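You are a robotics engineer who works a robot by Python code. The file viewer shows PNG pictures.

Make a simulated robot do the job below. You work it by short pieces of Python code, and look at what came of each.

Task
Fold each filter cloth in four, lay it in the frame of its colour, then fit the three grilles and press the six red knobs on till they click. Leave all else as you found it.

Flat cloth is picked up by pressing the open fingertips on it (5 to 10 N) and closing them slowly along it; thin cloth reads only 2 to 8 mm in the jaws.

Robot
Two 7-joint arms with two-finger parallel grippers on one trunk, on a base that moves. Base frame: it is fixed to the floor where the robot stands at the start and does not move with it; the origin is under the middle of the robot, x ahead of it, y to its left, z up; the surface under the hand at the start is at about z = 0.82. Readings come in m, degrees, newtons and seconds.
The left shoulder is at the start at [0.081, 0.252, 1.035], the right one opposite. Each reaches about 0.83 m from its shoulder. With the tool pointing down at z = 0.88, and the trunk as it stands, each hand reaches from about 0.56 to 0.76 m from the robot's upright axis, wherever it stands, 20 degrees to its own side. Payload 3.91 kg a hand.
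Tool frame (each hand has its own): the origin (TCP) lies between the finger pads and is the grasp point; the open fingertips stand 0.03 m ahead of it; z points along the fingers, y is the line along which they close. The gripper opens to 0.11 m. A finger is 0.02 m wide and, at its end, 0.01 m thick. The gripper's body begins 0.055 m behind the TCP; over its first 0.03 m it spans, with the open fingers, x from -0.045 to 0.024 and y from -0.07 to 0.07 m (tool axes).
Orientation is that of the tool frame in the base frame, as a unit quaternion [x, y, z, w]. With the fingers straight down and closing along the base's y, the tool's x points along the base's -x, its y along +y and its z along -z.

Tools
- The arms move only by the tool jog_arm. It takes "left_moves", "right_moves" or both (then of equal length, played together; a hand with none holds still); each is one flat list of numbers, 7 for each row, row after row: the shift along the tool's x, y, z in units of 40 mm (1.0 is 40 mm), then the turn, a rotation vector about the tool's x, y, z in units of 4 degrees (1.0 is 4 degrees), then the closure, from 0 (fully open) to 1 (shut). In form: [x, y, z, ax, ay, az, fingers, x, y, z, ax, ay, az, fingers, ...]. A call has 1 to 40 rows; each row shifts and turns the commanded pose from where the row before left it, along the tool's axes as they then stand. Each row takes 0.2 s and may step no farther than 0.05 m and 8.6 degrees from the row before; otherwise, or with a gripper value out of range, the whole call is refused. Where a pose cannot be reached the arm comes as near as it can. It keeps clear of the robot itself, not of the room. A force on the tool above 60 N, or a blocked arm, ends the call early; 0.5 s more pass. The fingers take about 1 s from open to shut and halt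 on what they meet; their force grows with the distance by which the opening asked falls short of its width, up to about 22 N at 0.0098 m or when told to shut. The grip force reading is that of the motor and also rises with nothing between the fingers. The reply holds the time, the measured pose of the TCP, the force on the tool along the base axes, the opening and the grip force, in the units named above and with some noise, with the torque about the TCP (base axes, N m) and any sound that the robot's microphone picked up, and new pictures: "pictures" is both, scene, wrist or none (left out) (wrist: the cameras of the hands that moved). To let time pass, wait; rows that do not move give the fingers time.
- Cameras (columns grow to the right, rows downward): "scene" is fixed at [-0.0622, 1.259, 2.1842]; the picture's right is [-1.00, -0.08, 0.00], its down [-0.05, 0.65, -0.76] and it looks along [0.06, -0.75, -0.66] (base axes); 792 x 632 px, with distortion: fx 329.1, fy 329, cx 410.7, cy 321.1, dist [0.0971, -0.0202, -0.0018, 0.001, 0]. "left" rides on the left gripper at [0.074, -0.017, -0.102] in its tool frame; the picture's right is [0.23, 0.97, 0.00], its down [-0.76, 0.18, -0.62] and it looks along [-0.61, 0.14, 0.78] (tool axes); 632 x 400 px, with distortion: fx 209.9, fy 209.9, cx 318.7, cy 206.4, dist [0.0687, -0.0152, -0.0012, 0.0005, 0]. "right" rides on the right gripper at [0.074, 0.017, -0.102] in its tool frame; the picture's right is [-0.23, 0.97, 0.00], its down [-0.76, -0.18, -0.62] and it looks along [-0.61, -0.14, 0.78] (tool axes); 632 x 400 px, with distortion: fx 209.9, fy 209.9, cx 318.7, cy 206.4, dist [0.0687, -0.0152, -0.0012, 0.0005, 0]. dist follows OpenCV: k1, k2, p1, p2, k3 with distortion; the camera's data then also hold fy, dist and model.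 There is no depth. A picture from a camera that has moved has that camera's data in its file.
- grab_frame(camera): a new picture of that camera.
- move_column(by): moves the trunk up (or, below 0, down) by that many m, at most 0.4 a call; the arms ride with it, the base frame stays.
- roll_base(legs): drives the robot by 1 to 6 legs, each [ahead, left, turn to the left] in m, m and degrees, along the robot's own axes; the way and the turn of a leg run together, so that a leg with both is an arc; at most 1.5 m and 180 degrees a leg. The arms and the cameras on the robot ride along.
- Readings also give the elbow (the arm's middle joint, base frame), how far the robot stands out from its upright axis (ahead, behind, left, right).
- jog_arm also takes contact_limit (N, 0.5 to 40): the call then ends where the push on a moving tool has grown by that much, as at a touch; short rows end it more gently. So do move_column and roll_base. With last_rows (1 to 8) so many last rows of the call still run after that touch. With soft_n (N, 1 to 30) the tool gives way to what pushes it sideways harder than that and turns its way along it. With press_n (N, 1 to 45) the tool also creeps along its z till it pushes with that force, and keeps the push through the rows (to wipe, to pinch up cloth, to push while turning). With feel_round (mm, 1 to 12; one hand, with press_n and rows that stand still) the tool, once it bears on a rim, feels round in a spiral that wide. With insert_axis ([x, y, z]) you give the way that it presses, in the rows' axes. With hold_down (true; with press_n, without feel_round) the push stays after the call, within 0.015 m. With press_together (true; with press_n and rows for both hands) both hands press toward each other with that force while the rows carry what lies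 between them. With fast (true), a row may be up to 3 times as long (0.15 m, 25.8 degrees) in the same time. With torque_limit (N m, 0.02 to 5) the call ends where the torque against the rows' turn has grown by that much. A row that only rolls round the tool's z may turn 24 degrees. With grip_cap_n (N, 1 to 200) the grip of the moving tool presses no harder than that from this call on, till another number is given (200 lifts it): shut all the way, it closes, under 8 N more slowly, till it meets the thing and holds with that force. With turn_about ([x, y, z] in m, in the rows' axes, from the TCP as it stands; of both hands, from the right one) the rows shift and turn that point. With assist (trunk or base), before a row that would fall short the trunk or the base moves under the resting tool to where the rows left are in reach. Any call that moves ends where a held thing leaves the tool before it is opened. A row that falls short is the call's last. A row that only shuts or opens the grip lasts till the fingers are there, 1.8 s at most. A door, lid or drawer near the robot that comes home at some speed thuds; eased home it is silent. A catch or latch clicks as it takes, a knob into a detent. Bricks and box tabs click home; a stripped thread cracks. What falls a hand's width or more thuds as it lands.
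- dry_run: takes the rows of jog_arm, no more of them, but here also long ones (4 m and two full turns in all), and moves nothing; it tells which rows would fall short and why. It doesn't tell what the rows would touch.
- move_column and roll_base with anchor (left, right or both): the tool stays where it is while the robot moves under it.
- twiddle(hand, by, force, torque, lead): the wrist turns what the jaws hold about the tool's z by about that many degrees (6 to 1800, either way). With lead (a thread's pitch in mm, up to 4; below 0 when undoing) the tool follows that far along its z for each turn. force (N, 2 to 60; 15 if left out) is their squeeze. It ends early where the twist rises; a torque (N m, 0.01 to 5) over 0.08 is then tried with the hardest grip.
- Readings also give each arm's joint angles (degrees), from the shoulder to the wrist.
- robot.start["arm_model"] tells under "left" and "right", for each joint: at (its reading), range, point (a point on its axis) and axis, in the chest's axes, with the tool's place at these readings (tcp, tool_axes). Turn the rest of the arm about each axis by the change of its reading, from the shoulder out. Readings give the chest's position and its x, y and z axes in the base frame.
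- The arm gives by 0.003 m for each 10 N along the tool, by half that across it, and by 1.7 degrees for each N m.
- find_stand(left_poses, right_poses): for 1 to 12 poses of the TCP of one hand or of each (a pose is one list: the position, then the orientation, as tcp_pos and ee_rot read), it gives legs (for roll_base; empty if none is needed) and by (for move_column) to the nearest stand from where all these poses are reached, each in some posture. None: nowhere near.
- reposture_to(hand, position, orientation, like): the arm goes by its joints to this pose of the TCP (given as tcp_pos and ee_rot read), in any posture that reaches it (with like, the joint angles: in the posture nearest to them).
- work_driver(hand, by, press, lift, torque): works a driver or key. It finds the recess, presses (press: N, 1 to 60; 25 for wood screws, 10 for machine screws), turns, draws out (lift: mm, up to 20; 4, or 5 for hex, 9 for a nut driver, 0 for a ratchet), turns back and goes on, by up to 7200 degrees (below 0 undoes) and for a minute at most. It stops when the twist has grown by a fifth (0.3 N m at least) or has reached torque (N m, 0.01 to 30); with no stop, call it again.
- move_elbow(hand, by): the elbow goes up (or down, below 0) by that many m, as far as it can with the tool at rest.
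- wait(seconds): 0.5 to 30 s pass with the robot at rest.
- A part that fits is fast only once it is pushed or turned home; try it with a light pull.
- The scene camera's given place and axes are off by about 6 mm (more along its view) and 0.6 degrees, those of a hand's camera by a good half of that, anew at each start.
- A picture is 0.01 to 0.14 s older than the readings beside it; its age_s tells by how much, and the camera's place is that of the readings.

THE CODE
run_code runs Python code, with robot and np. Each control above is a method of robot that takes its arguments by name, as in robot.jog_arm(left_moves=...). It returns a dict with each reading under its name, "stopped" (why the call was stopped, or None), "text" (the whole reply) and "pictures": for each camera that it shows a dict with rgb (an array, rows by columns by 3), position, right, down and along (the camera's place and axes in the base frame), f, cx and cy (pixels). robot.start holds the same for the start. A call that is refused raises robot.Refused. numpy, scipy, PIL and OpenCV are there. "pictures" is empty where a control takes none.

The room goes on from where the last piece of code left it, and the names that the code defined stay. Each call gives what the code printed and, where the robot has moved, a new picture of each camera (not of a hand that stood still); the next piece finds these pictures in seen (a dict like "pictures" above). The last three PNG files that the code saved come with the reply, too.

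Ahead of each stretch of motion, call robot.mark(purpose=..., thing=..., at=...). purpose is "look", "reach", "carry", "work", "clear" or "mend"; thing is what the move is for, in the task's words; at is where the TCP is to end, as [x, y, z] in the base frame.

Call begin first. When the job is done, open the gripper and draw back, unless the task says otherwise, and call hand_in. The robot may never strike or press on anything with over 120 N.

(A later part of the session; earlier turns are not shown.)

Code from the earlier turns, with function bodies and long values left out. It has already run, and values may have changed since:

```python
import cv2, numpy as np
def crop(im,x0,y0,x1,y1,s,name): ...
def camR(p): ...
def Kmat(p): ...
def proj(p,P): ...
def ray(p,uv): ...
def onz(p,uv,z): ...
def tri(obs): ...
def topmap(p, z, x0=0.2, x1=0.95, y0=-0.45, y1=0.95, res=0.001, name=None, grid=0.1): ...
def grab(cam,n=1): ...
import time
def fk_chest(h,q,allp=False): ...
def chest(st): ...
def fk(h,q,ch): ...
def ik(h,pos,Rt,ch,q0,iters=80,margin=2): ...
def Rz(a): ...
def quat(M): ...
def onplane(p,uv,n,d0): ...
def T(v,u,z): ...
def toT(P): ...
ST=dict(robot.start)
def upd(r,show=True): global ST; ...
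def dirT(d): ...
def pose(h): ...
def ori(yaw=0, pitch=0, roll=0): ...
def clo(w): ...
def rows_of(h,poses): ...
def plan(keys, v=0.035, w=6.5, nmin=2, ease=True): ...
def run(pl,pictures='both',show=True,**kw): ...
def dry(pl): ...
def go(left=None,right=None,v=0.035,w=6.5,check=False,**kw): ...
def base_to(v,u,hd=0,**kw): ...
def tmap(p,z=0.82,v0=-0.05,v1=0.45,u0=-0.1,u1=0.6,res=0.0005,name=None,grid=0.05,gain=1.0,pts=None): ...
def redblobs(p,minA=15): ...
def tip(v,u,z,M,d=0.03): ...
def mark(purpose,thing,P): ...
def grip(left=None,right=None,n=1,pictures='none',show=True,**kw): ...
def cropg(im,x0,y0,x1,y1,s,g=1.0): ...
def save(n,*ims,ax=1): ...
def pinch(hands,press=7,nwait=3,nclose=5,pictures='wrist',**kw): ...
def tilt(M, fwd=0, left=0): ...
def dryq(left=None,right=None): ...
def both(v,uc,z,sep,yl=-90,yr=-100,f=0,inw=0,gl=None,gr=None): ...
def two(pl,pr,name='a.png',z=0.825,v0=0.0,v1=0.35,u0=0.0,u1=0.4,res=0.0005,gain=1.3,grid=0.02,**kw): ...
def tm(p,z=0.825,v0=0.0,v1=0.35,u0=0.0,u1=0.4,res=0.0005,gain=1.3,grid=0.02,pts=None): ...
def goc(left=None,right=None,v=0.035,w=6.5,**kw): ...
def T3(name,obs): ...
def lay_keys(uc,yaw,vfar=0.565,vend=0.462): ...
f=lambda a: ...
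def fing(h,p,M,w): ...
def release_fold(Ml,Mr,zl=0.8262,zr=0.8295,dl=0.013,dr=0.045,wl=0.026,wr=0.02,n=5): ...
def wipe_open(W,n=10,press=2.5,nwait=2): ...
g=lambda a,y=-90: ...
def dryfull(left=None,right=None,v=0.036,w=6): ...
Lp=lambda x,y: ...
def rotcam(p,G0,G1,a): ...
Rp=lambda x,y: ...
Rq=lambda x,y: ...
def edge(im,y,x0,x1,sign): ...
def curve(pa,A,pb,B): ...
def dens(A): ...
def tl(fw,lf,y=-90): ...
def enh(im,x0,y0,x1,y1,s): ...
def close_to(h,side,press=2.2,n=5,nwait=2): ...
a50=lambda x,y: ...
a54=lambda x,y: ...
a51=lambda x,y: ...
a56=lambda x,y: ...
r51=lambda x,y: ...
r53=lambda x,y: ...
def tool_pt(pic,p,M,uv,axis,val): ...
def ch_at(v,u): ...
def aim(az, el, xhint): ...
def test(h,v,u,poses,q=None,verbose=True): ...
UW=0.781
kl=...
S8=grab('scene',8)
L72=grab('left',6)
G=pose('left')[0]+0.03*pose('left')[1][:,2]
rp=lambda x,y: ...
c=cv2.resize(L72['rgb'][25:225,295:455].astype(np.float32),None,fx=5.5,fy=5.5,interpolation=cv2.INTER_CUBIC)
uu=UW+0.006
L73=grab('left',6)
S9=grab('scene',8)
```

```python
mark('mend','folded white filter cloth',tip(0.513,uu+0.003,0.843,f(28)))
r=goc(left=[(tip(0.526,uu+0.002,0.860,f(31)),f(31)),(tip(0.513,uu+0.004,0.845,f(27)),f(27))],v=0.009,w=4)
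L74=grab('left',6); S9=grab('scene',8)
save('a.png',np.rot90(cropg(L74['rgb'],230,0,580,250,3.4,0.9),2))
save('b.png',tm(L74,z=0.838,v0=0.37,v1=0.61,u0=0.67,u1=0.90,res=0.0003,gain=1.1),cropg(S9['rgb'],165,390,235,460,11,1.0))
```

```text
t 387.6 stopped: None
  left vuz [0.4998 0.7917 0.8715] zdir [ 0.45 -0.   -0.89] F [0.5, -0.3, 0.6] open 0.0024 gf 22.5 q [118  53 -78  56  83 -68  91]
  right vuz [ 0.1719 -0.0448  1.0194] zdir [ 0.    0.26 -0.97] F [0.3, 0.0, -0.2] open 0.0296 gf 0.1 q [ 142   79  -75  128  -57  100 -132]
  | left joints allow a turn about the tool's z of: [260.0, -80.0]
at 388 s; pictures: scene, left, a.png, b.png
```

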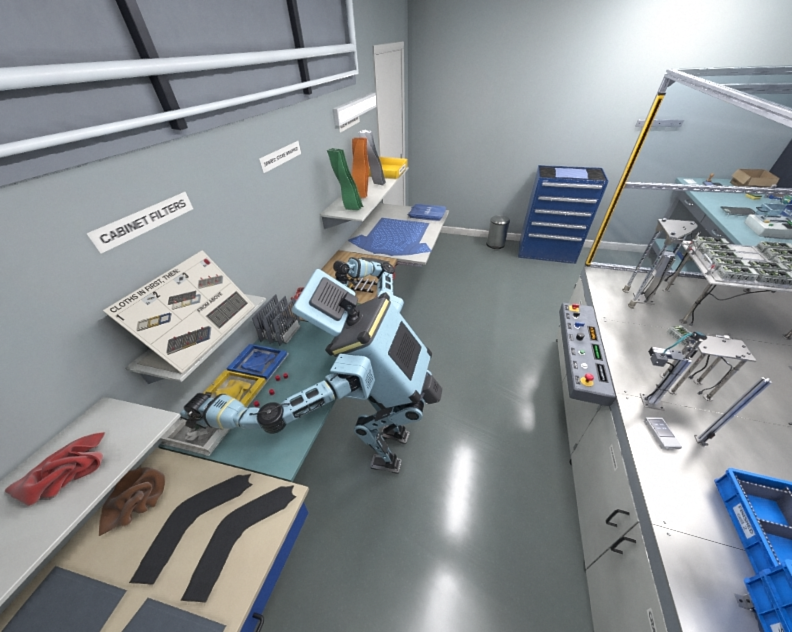

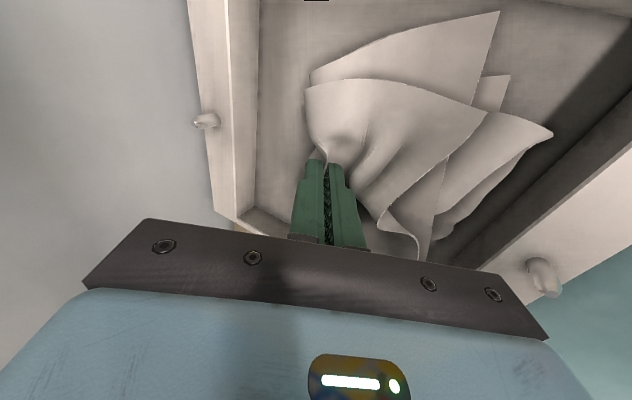

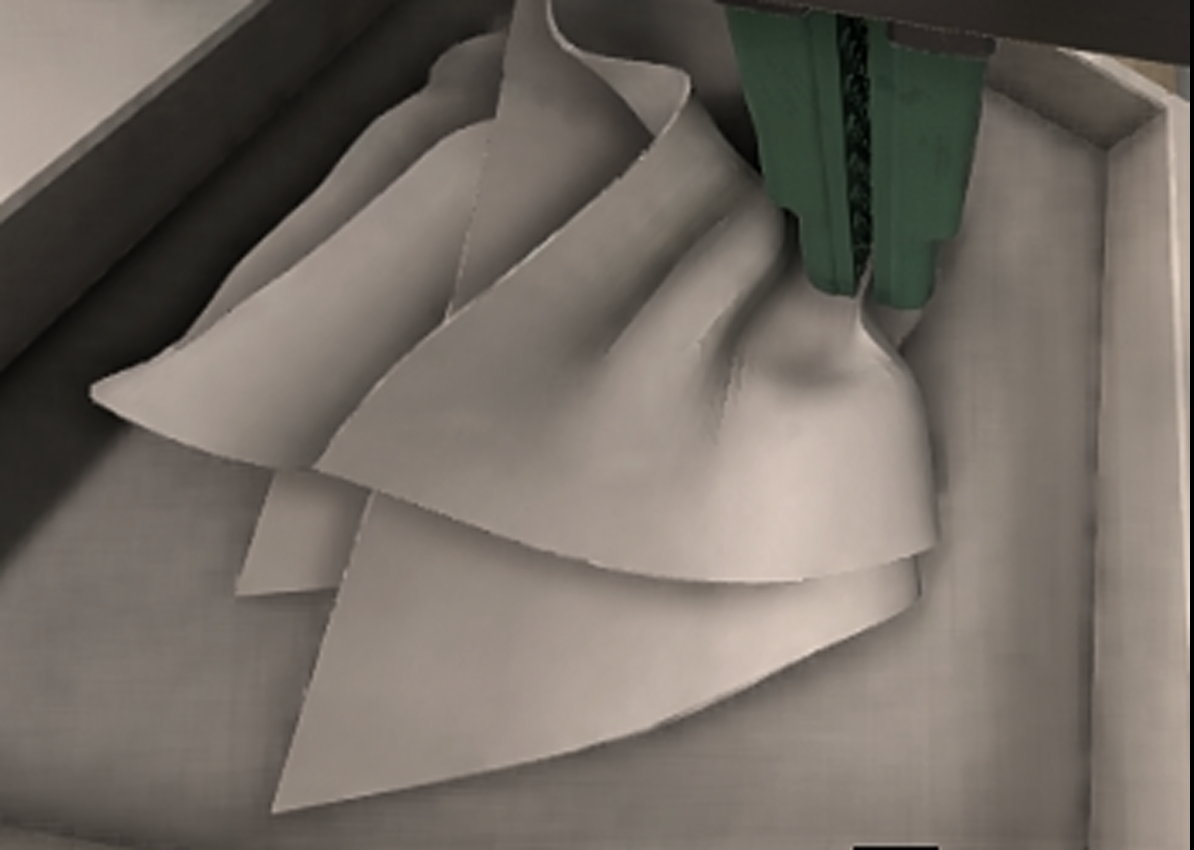

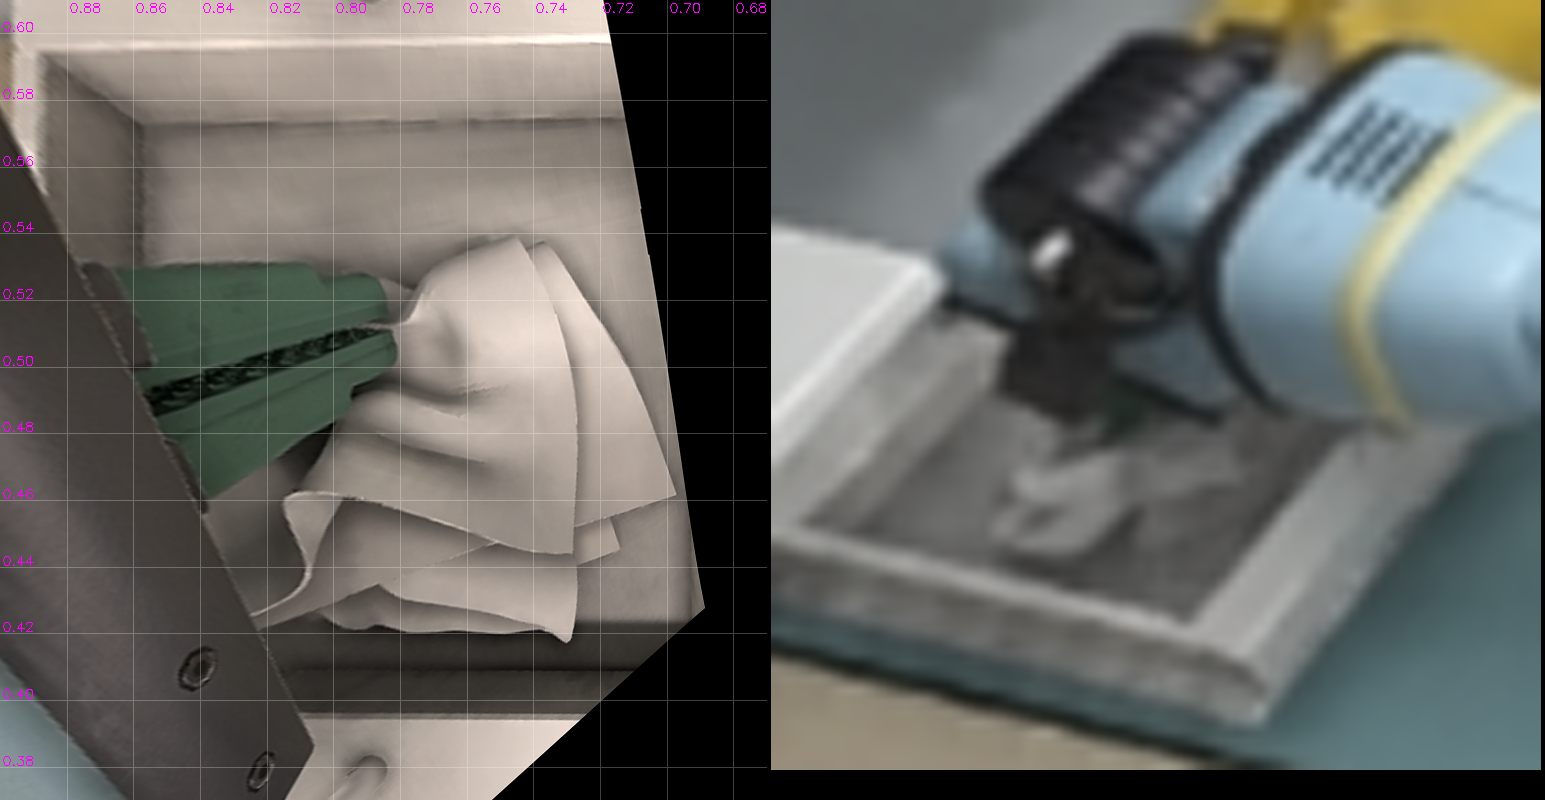

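```python
mark('mend','white filter cloth',tip(0.30,0.19,0.84,f(15)))
kl=[(tip(0.505,uu,0.885,f(34)),f(34)),(tip(0.475,uu,0.965,f(48)),f(48)),(tip(0.42,0.75,1.025,f(48)),f(48)),(tip(0.33,0.55,1.035,f(32)),f(32))]
r=goc(left=kl,v=[0.02,0.028,0.03,0.035],show=False,pictures='none')
r=base_to(-0.30,0.235,hd=0.9)
m=lambda a,l: tilt(ori(90),a,l)
kl=[(tip(0.19,0.30,1.025,m(25,-8)),m(25,-8)),(tip(0.165,0.20,0.975,m(22,-10)),m(22,-10)),(tip(0.195,0.19,0.92,m(22,-10)),m(22,-10)),(tip(0.255,0.19,0.865,m(20,-8)),m(20,-8)),(tip(0.315,0.19,0.84,m(15,-6)),m(15,-6))]
print(dryfull(left=kl))
```

```text
t 393.0 stopped: None
  left vuz [0.2051 0.5204 1.0602] zdir [ 0.53  0.   -0.85] F [0.6, -0.1, -0.5] open 0.0024 gf 22.2 q [138  59 -72 119  84 -97 147]
  right vuz [ 0.0603 -0.0735  1.0192] zdir [ 0.    0.26 -0.97] F [0.2, 0.2, -0.3] open 0.0296 gf 0.1 q [ 141   79  -74  128  -57  101 -132]
base [-0.2968  0.2355  0.    ] 1.1999999999999993
(17, 'left hand would fall short: row 8, 9, 10 (row 8: joint 6, 7 at its end (1 is at the shoulder); short by 0.04 m and 1.0 degrees; another posture of the arm reaches the last pose; with assist the robot looks for a place from which t')
at 393 s; pictures: scene, right, left
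```

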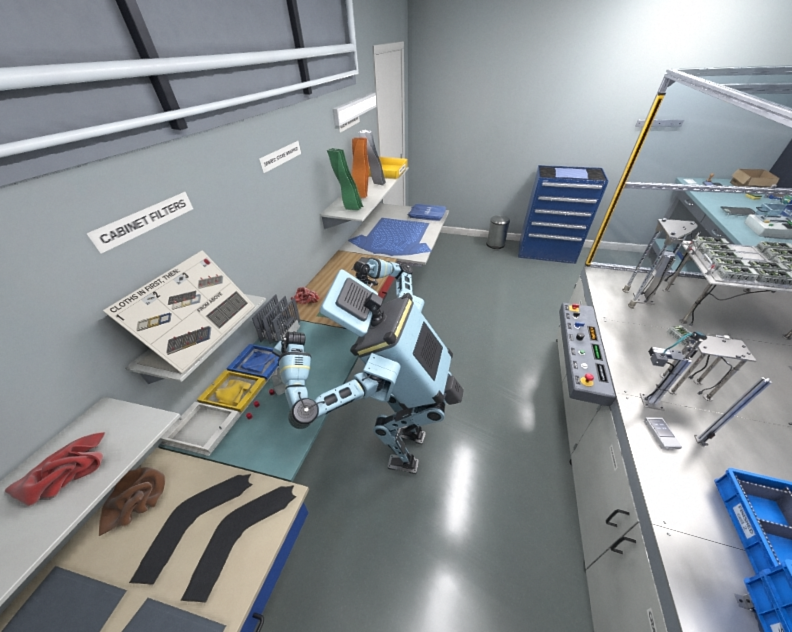

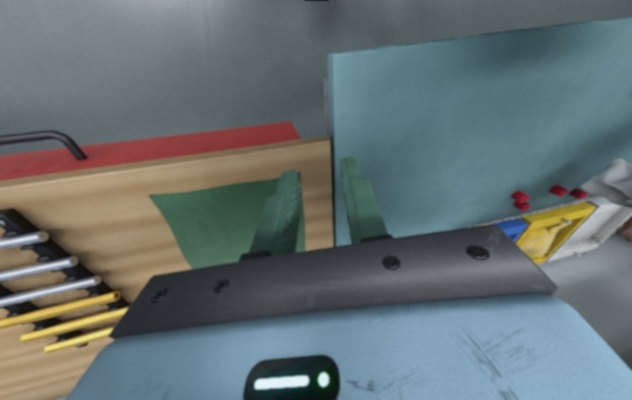

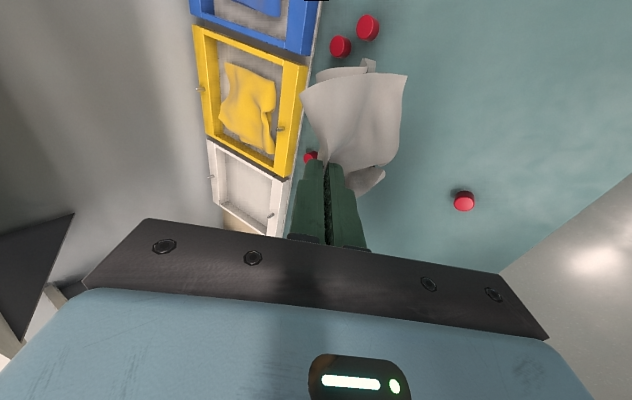

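```python
import inspect
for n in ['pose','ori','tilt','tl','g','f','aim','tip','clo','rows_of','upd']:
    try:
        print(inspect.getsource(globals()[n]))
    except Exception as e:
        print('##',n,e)
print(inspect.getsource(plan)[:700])
S=grab('scene',4); Lp=grab('left',2); Rp=grab('right',2)
save('a.png',cropg(S['rgb'],200,130,520,400,4,1.2))
save('b.png',Lp['rgb'],Rp['rgb'])
print({k:v for k,v in ST.items() if k not in('text','pictures')})
```

```text
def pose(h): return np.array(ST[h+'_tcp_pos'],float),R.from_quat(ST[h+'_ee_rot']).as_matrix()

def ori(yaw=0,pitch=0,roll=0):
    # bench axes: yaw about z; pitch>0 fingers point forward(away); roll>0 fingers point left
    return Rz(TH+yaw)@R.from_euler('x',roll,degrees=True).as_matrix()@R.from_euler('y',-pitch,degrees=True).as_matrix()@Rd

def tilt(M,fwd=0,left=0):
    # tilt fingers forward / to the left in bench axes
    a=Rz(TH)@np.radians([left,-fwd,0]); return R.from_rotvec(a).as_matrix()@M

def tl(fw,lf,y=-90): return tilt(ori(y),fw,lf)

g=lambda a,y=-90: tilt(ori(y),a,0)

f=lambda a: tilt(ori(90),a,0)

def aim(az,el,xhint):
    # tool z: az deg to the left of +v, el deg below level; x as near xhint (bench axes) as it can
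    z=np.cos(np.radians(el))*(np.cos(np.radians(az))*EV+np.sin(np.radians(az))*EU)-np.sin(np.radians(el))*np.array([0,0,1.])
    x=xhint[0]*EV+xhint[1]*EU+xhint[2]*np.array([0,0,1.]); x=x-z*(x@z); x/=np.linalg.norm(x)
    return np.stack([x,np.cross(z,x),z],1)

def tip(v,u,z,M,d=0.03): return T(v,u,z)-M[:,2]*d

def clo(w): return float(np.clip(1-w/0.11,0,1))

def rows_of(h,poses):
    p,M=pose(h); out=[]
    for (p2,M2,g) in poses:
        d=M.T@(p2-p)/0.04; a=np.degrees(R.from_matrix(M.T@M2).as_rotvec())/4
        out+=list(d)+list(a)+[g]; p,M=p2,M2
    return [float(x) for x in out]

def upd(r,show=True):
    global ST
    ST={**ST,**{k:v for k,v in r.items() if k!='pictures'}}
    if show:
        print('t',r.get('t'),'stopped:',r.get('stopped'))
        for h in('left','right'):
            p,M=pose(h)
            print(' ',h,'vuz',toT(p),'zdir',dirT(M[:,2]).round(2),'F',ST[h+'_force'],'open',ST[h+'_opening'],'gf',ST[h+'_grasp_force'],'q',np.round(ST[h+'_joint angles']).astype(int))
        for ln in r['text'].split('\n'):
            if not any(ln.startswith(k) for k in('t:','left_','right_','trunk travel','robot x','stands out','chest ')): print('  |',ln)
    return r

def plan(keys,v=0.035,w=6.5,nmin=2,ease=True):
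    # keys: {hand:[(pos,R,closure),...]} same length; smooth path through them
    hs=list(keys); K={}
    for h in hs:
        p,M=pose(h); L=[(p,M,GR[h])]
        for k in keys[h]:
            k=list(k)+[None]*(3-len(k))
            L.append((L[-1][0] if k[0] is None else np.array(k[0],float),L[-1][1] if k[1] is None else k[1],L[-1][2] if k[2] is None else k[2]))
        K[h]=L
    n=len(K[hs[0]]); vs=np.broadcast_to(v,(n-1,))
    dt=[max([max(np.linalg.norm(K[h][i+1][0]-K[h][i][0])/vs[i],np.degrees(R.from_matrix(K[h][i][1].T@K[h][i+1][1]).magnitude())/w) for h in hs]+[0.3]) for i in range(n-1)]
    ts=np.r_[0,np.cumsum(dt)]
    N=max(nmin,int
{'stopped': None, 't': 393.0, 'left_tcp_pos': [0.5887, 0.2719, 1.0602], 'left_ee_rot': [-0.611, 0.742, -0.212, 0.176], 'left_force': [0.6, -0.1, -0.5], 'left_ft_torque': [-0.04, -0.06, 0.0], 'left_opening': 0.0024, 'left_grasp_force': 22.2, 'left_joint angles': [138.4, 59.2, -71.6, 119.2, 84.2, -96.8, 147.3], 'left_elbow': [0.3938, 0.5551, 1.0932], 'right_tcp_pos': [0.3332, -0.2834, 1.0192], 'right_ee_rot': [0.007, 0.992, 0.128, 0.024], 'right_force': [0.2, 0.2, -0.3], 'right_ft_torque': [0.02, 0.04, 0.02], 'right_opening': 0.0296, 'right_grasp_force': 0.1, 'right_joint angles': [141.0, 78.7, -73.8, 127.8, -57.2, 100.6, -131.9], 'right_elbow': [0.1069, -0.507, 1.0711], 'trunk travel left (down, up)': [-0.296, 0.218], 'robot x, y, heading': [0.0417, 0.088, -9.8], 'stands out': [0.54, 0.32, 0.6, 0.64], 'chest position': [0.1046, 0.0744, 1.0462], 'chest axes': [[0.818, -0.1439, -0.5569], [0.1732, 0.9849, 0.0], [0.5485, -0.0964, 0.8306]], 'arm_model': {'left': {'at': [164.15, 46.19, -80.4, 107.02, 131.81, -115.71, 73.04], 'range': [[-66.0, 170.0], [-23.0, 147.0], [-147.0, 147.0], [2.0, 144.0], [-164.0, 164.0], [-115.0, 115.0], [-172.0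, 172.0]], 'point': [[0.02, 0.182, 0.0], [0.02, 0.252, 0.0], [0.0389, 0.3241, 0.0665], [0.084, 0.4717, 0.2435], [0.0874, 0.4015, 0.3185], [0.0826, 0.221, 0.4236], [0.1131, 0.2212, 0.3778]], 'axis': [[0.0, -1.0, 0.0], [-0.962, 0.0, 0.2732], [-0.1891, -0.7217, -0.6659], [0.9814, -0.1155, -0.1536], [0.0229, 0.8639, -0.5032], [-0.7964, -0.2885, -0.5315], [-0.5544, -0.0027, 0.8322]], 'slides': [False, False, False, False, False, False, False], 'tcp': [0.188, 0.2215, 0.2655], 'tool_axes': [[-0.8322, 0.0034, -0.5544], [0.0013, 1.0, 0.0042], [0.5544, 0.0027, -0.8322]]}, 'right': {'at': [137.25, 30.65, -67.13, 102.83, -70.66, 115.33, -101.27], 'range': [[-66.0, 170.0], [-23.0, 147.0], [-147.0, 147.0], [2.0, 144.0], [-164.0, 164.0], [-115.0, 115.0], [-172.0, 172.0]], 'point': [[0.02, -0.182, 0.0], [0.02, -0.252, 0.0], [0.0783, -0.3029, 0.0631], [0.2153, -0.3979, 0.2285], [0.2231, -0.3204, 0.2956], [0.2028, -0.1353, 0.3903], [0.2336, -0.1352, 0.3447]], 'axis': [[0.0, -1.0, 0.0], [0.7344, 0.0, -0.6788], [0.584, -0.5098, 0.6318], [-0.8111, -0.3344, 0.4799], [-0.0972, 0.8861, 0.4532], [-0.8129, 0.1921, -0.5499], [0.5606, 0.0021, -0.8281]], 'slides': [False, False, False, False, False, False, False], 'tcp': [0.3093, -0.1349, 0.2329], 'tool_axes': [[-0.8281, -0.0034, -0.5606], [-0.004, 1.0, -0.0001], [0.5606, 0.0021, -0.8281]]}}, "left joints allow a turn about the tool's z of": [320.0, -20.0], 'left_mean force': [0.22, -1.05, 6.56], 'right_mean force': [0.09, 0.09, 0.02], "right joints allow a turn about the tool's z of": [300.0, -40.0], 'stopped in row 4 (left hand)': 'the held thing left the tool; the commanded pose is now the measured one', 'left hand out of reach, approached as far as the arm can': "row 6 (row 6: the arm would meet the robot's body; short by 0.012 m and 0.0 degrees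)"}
at 396 s; pictures: a.png, b.png
```

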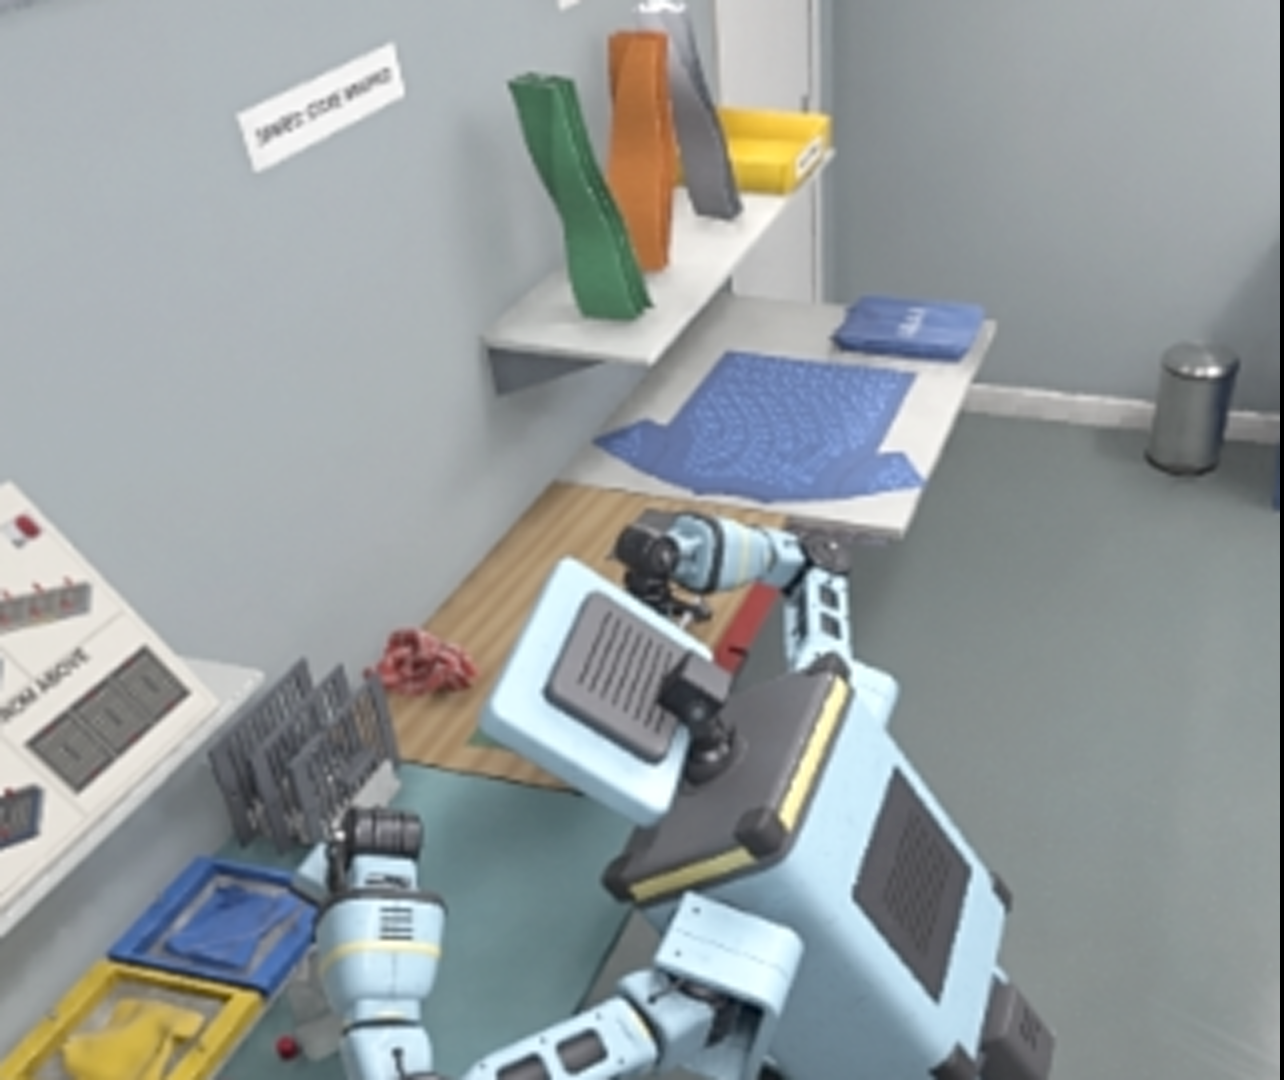

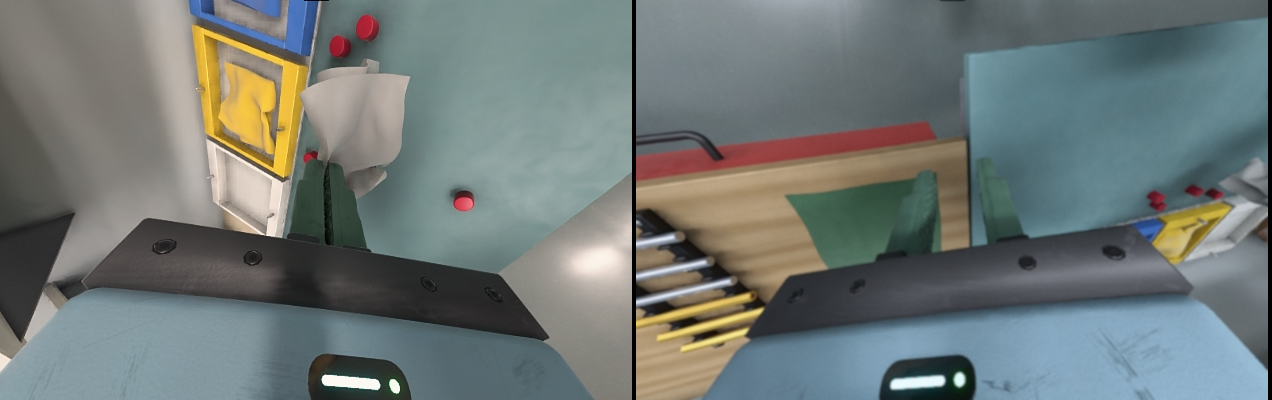

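```python
S=grab('scene',6); Lp=grab('left',4); Rp=grab('right',4)
save('a.png',cropg(S['rgb'],100,220,400,500,4,1.2))
save('b.png',cropg(Lp['rgb'],180,0,480,240,4,1.0))
save('c.png',cropg(Rp['rgb'],500,120,632,260,6,1.0))
```

```text
at 396 s; pictures: a.png, b.png, c.png
```

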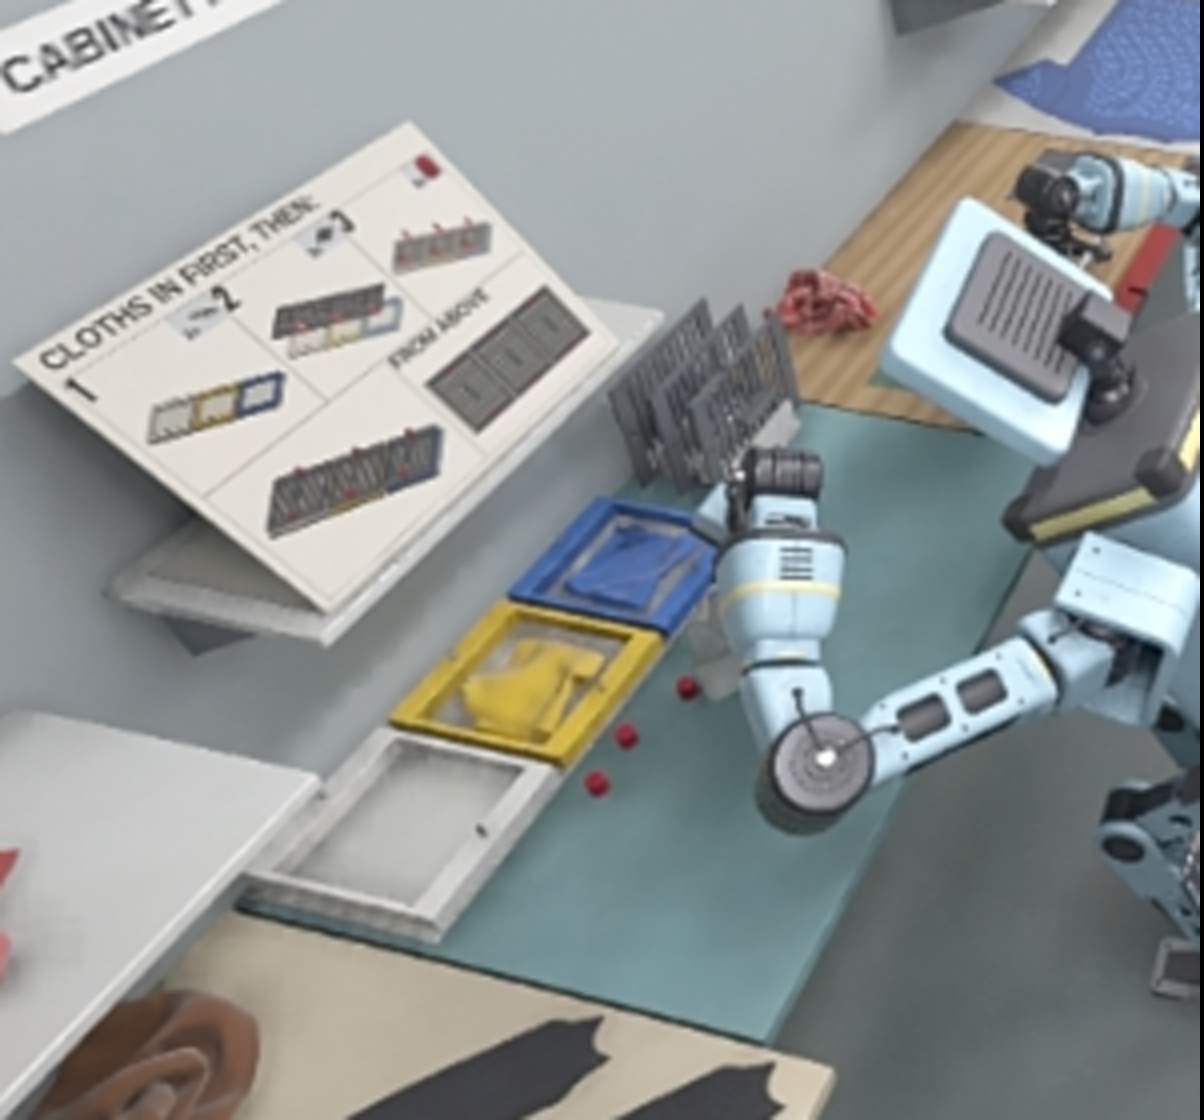

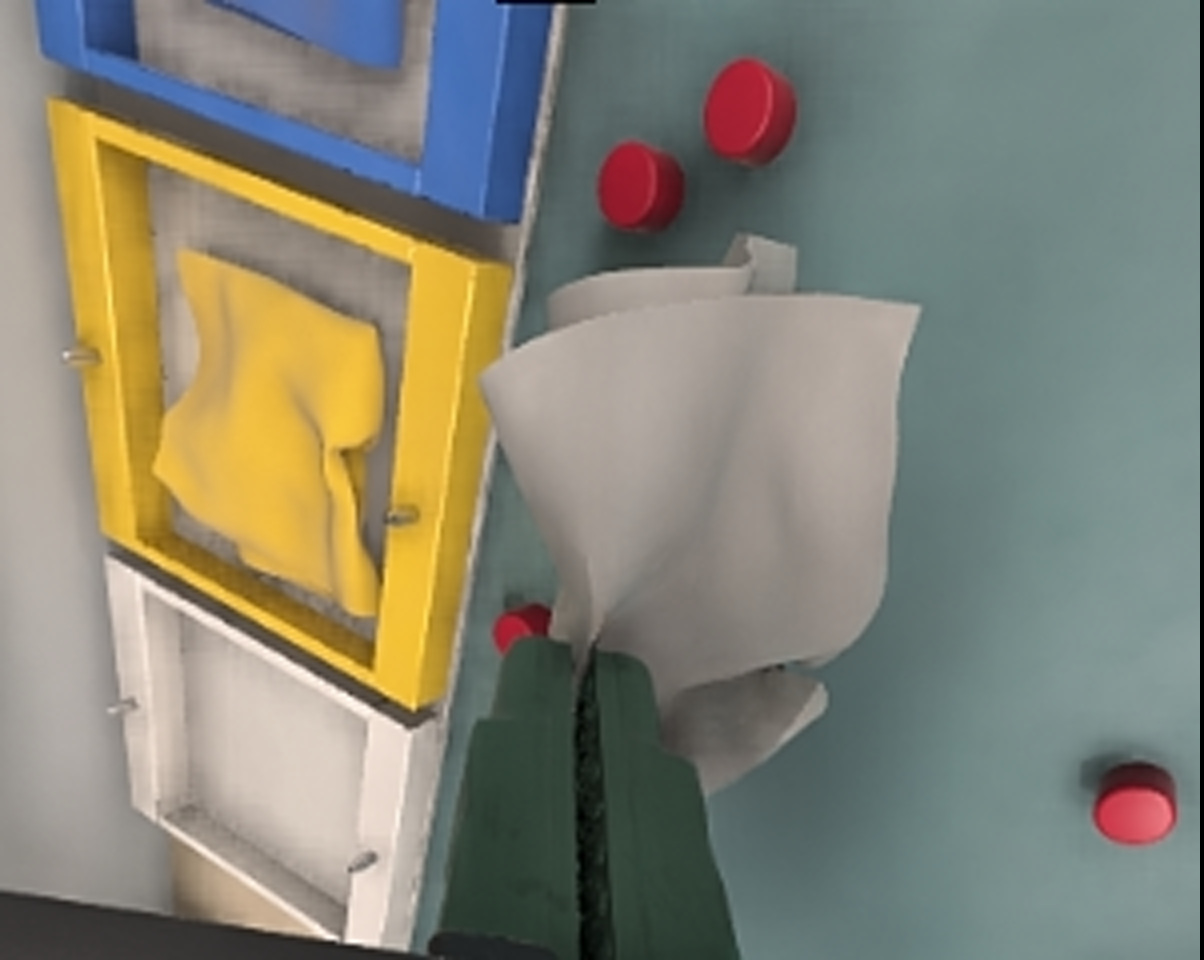

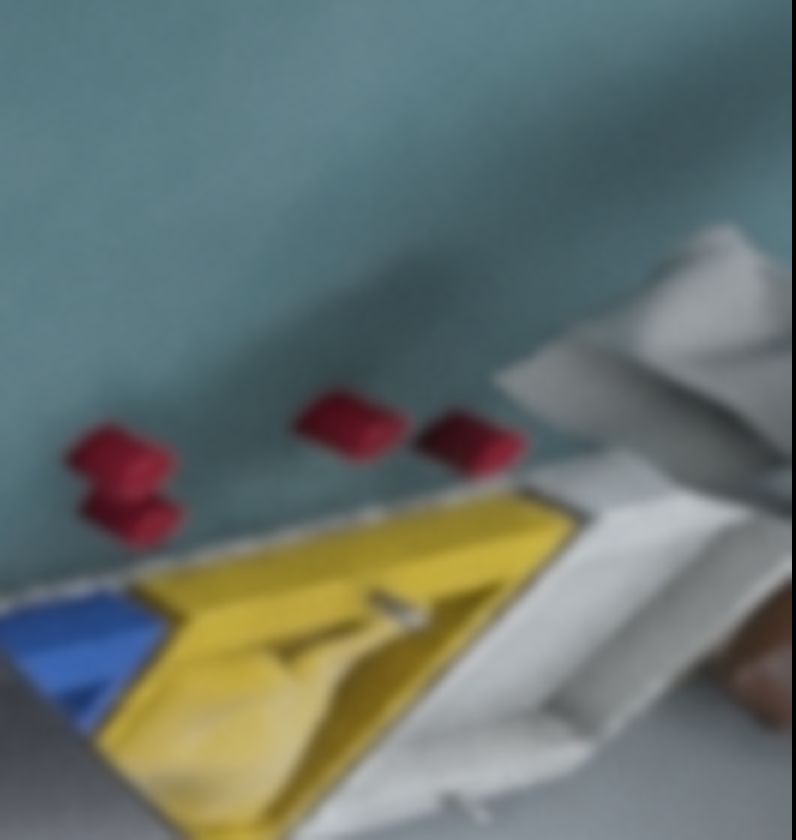

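```python
m1=tilt(ori(50),18,0); m2=tilt(ori(10),8,0); m3=ori(0)
P=tip(0.27,0.21,0.842,m3)
kl=[(tip(0.17,0.37,1.03,m1),m1),(tip(0.12,0.24,0.99,m2),m2),(tip(0.15,0.21,0.925,m3),m3),(tip(0.215,0.21,0.868,m3),m3),(P,m3)]
print(dryfull(left=kl,v=0.028))
mark('mend','white filter cloth, lay it on the bench to refold',P)
r=goc(left=kl,v=0.028,w=6)
L75=grab('left',4); R60=grab('right',4)
save('a.png',np.rot90(cropg(L75['rgb'],180,0,480,240,4,1.0),2))
two(L75,R60,name='b.png',v0=0.03,v1=0.35,u0=0.05,u1=0.37,gain=1.0)
```

```text
(24, 'every row is in reach')
t 401.1 stopped: None
  left vuz [0.2682 0.2098 0.8721] zdir [-0.01 -0.   -1.  ] F [0.0, -0.1, -0.1] open 0.0024 gf 21.8 q [126   2 -88  68  91 -93  65]
  right vuz [ 0.0596 -0.0736  1.0194] zdir [ 0.    0.26 -0.97] F [0.3, 0.2, 0.0] open 0.0296 gf 0.0 q [ 141   79  -74  128  -57  101 -132]
  | left joints allow a turn about the tool's z of: [230.0, -100.0]
at 401 s; pictures: scene, left, a.png, b.png
```

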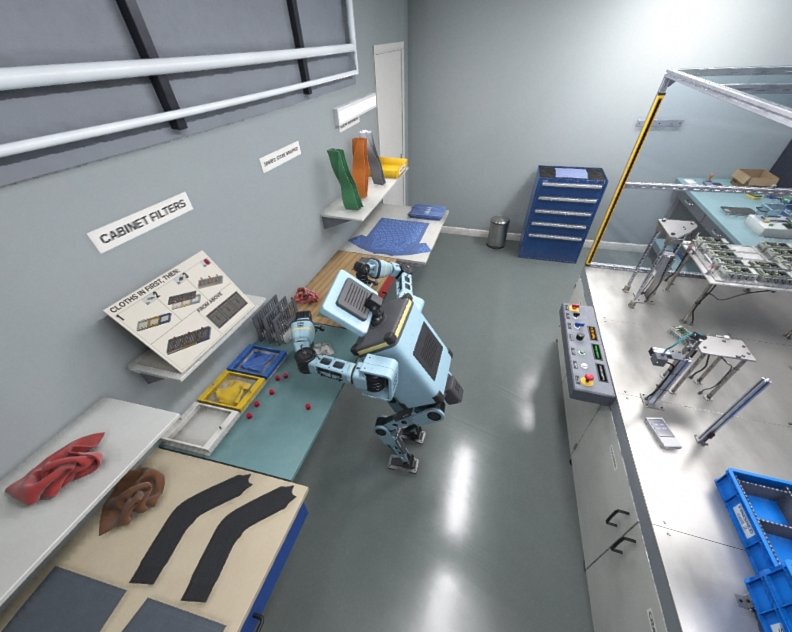

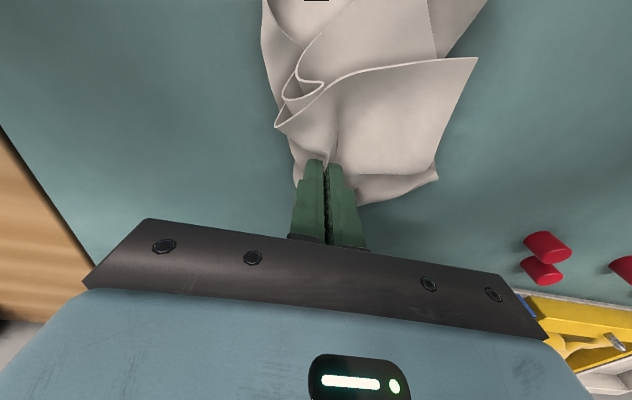

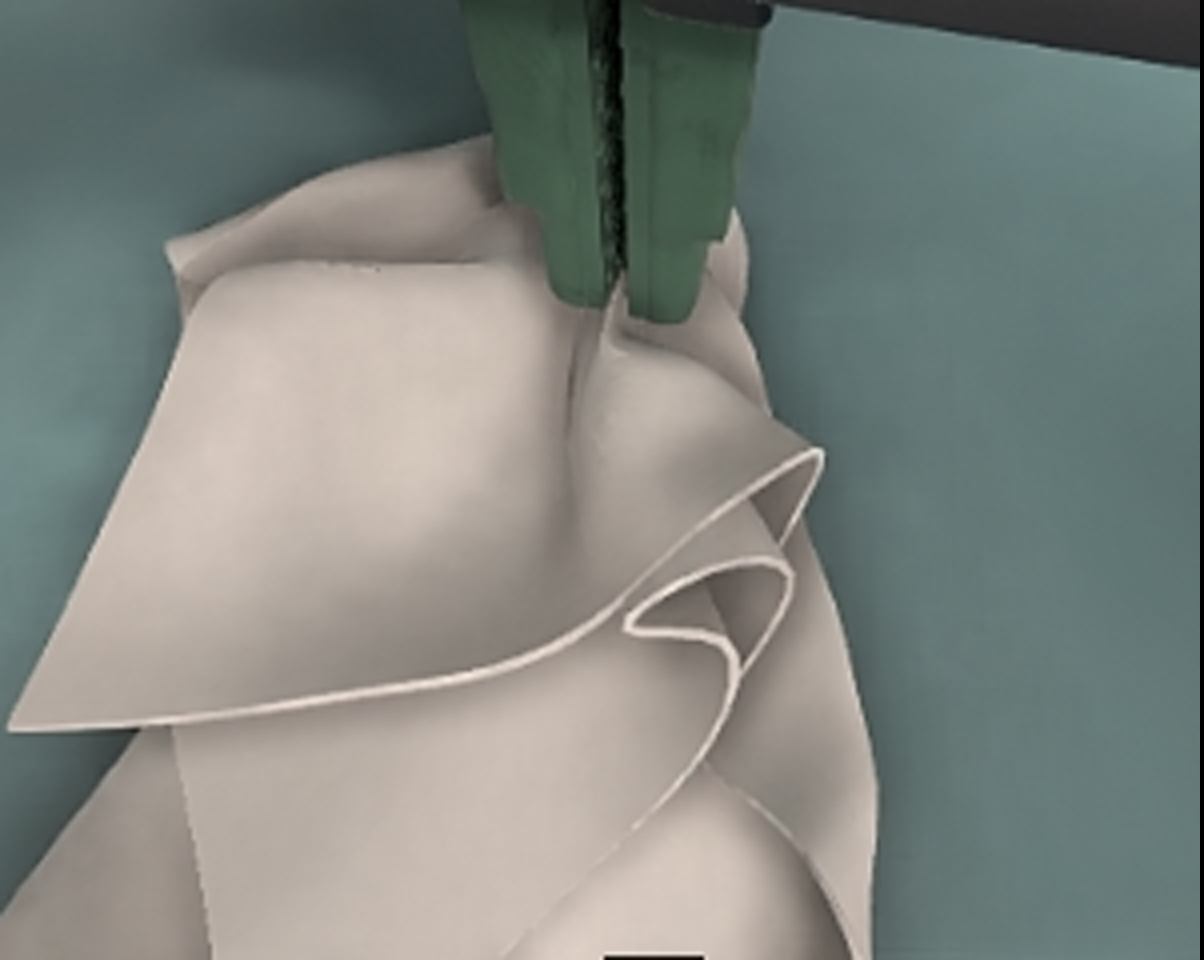

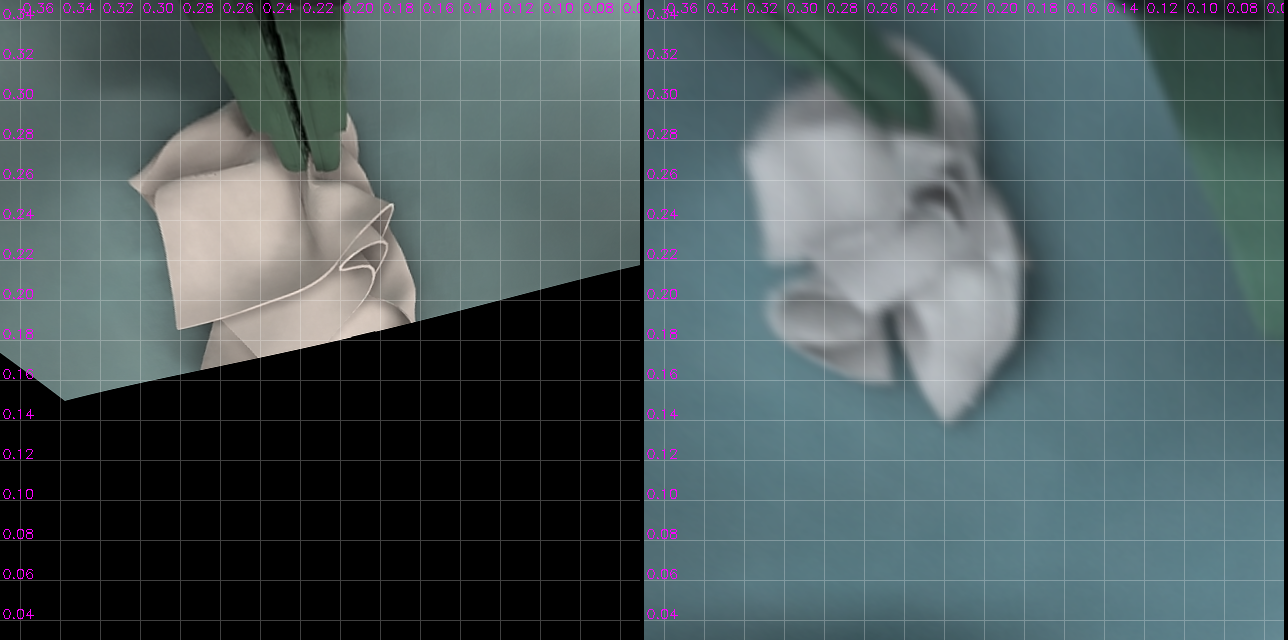

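```python
M=ori(-15)
P=tip(0.175,0.245,0.905,M)
mark('clear','white filter cloth',P)
r=goc(left=[(tip(0.269,0.21,0.844,m3),m3,clo(0.022)),(tip(0.26,0.213,0.88,m3),m3,clo(0.028)),(P,M,clo(0.028))],v=[0.0012,0.02,0.03])
L76=grab('left',4); R61=grab('right',4)
save('a.png',np.rot90(cropg(L76['rgb'],200,0,460,250,4,1.0),2))
two(L76,R61,name='b.png',v0=0.08,v1=0.35,u0=0.10,u1=0.37,gain=1.0,res=0.0004)
```

```text
t 403.4 stopped: None
  left vuz [0.1755 0.2451 0.9346] zdir [ 0. -0. -1.] F [-0.1, -0.2, -0.5] open 0.0265 gf 0.2 q [129  14 -82  96  97 -98  68]
  right vuz [ 0.0597 -0.0737  1.0193] zdir [ 0.    0.26 -0.97] F [0.1, 0.0, -0.1] open 0.0296 gf 0.1 q [ 140   79  -74  128  -58  100 -132]
  | left joints allow a turn about the tool's z of: [240.0, -120.0]
at 403 s; pictures: scene, left, a.png, b.png
```

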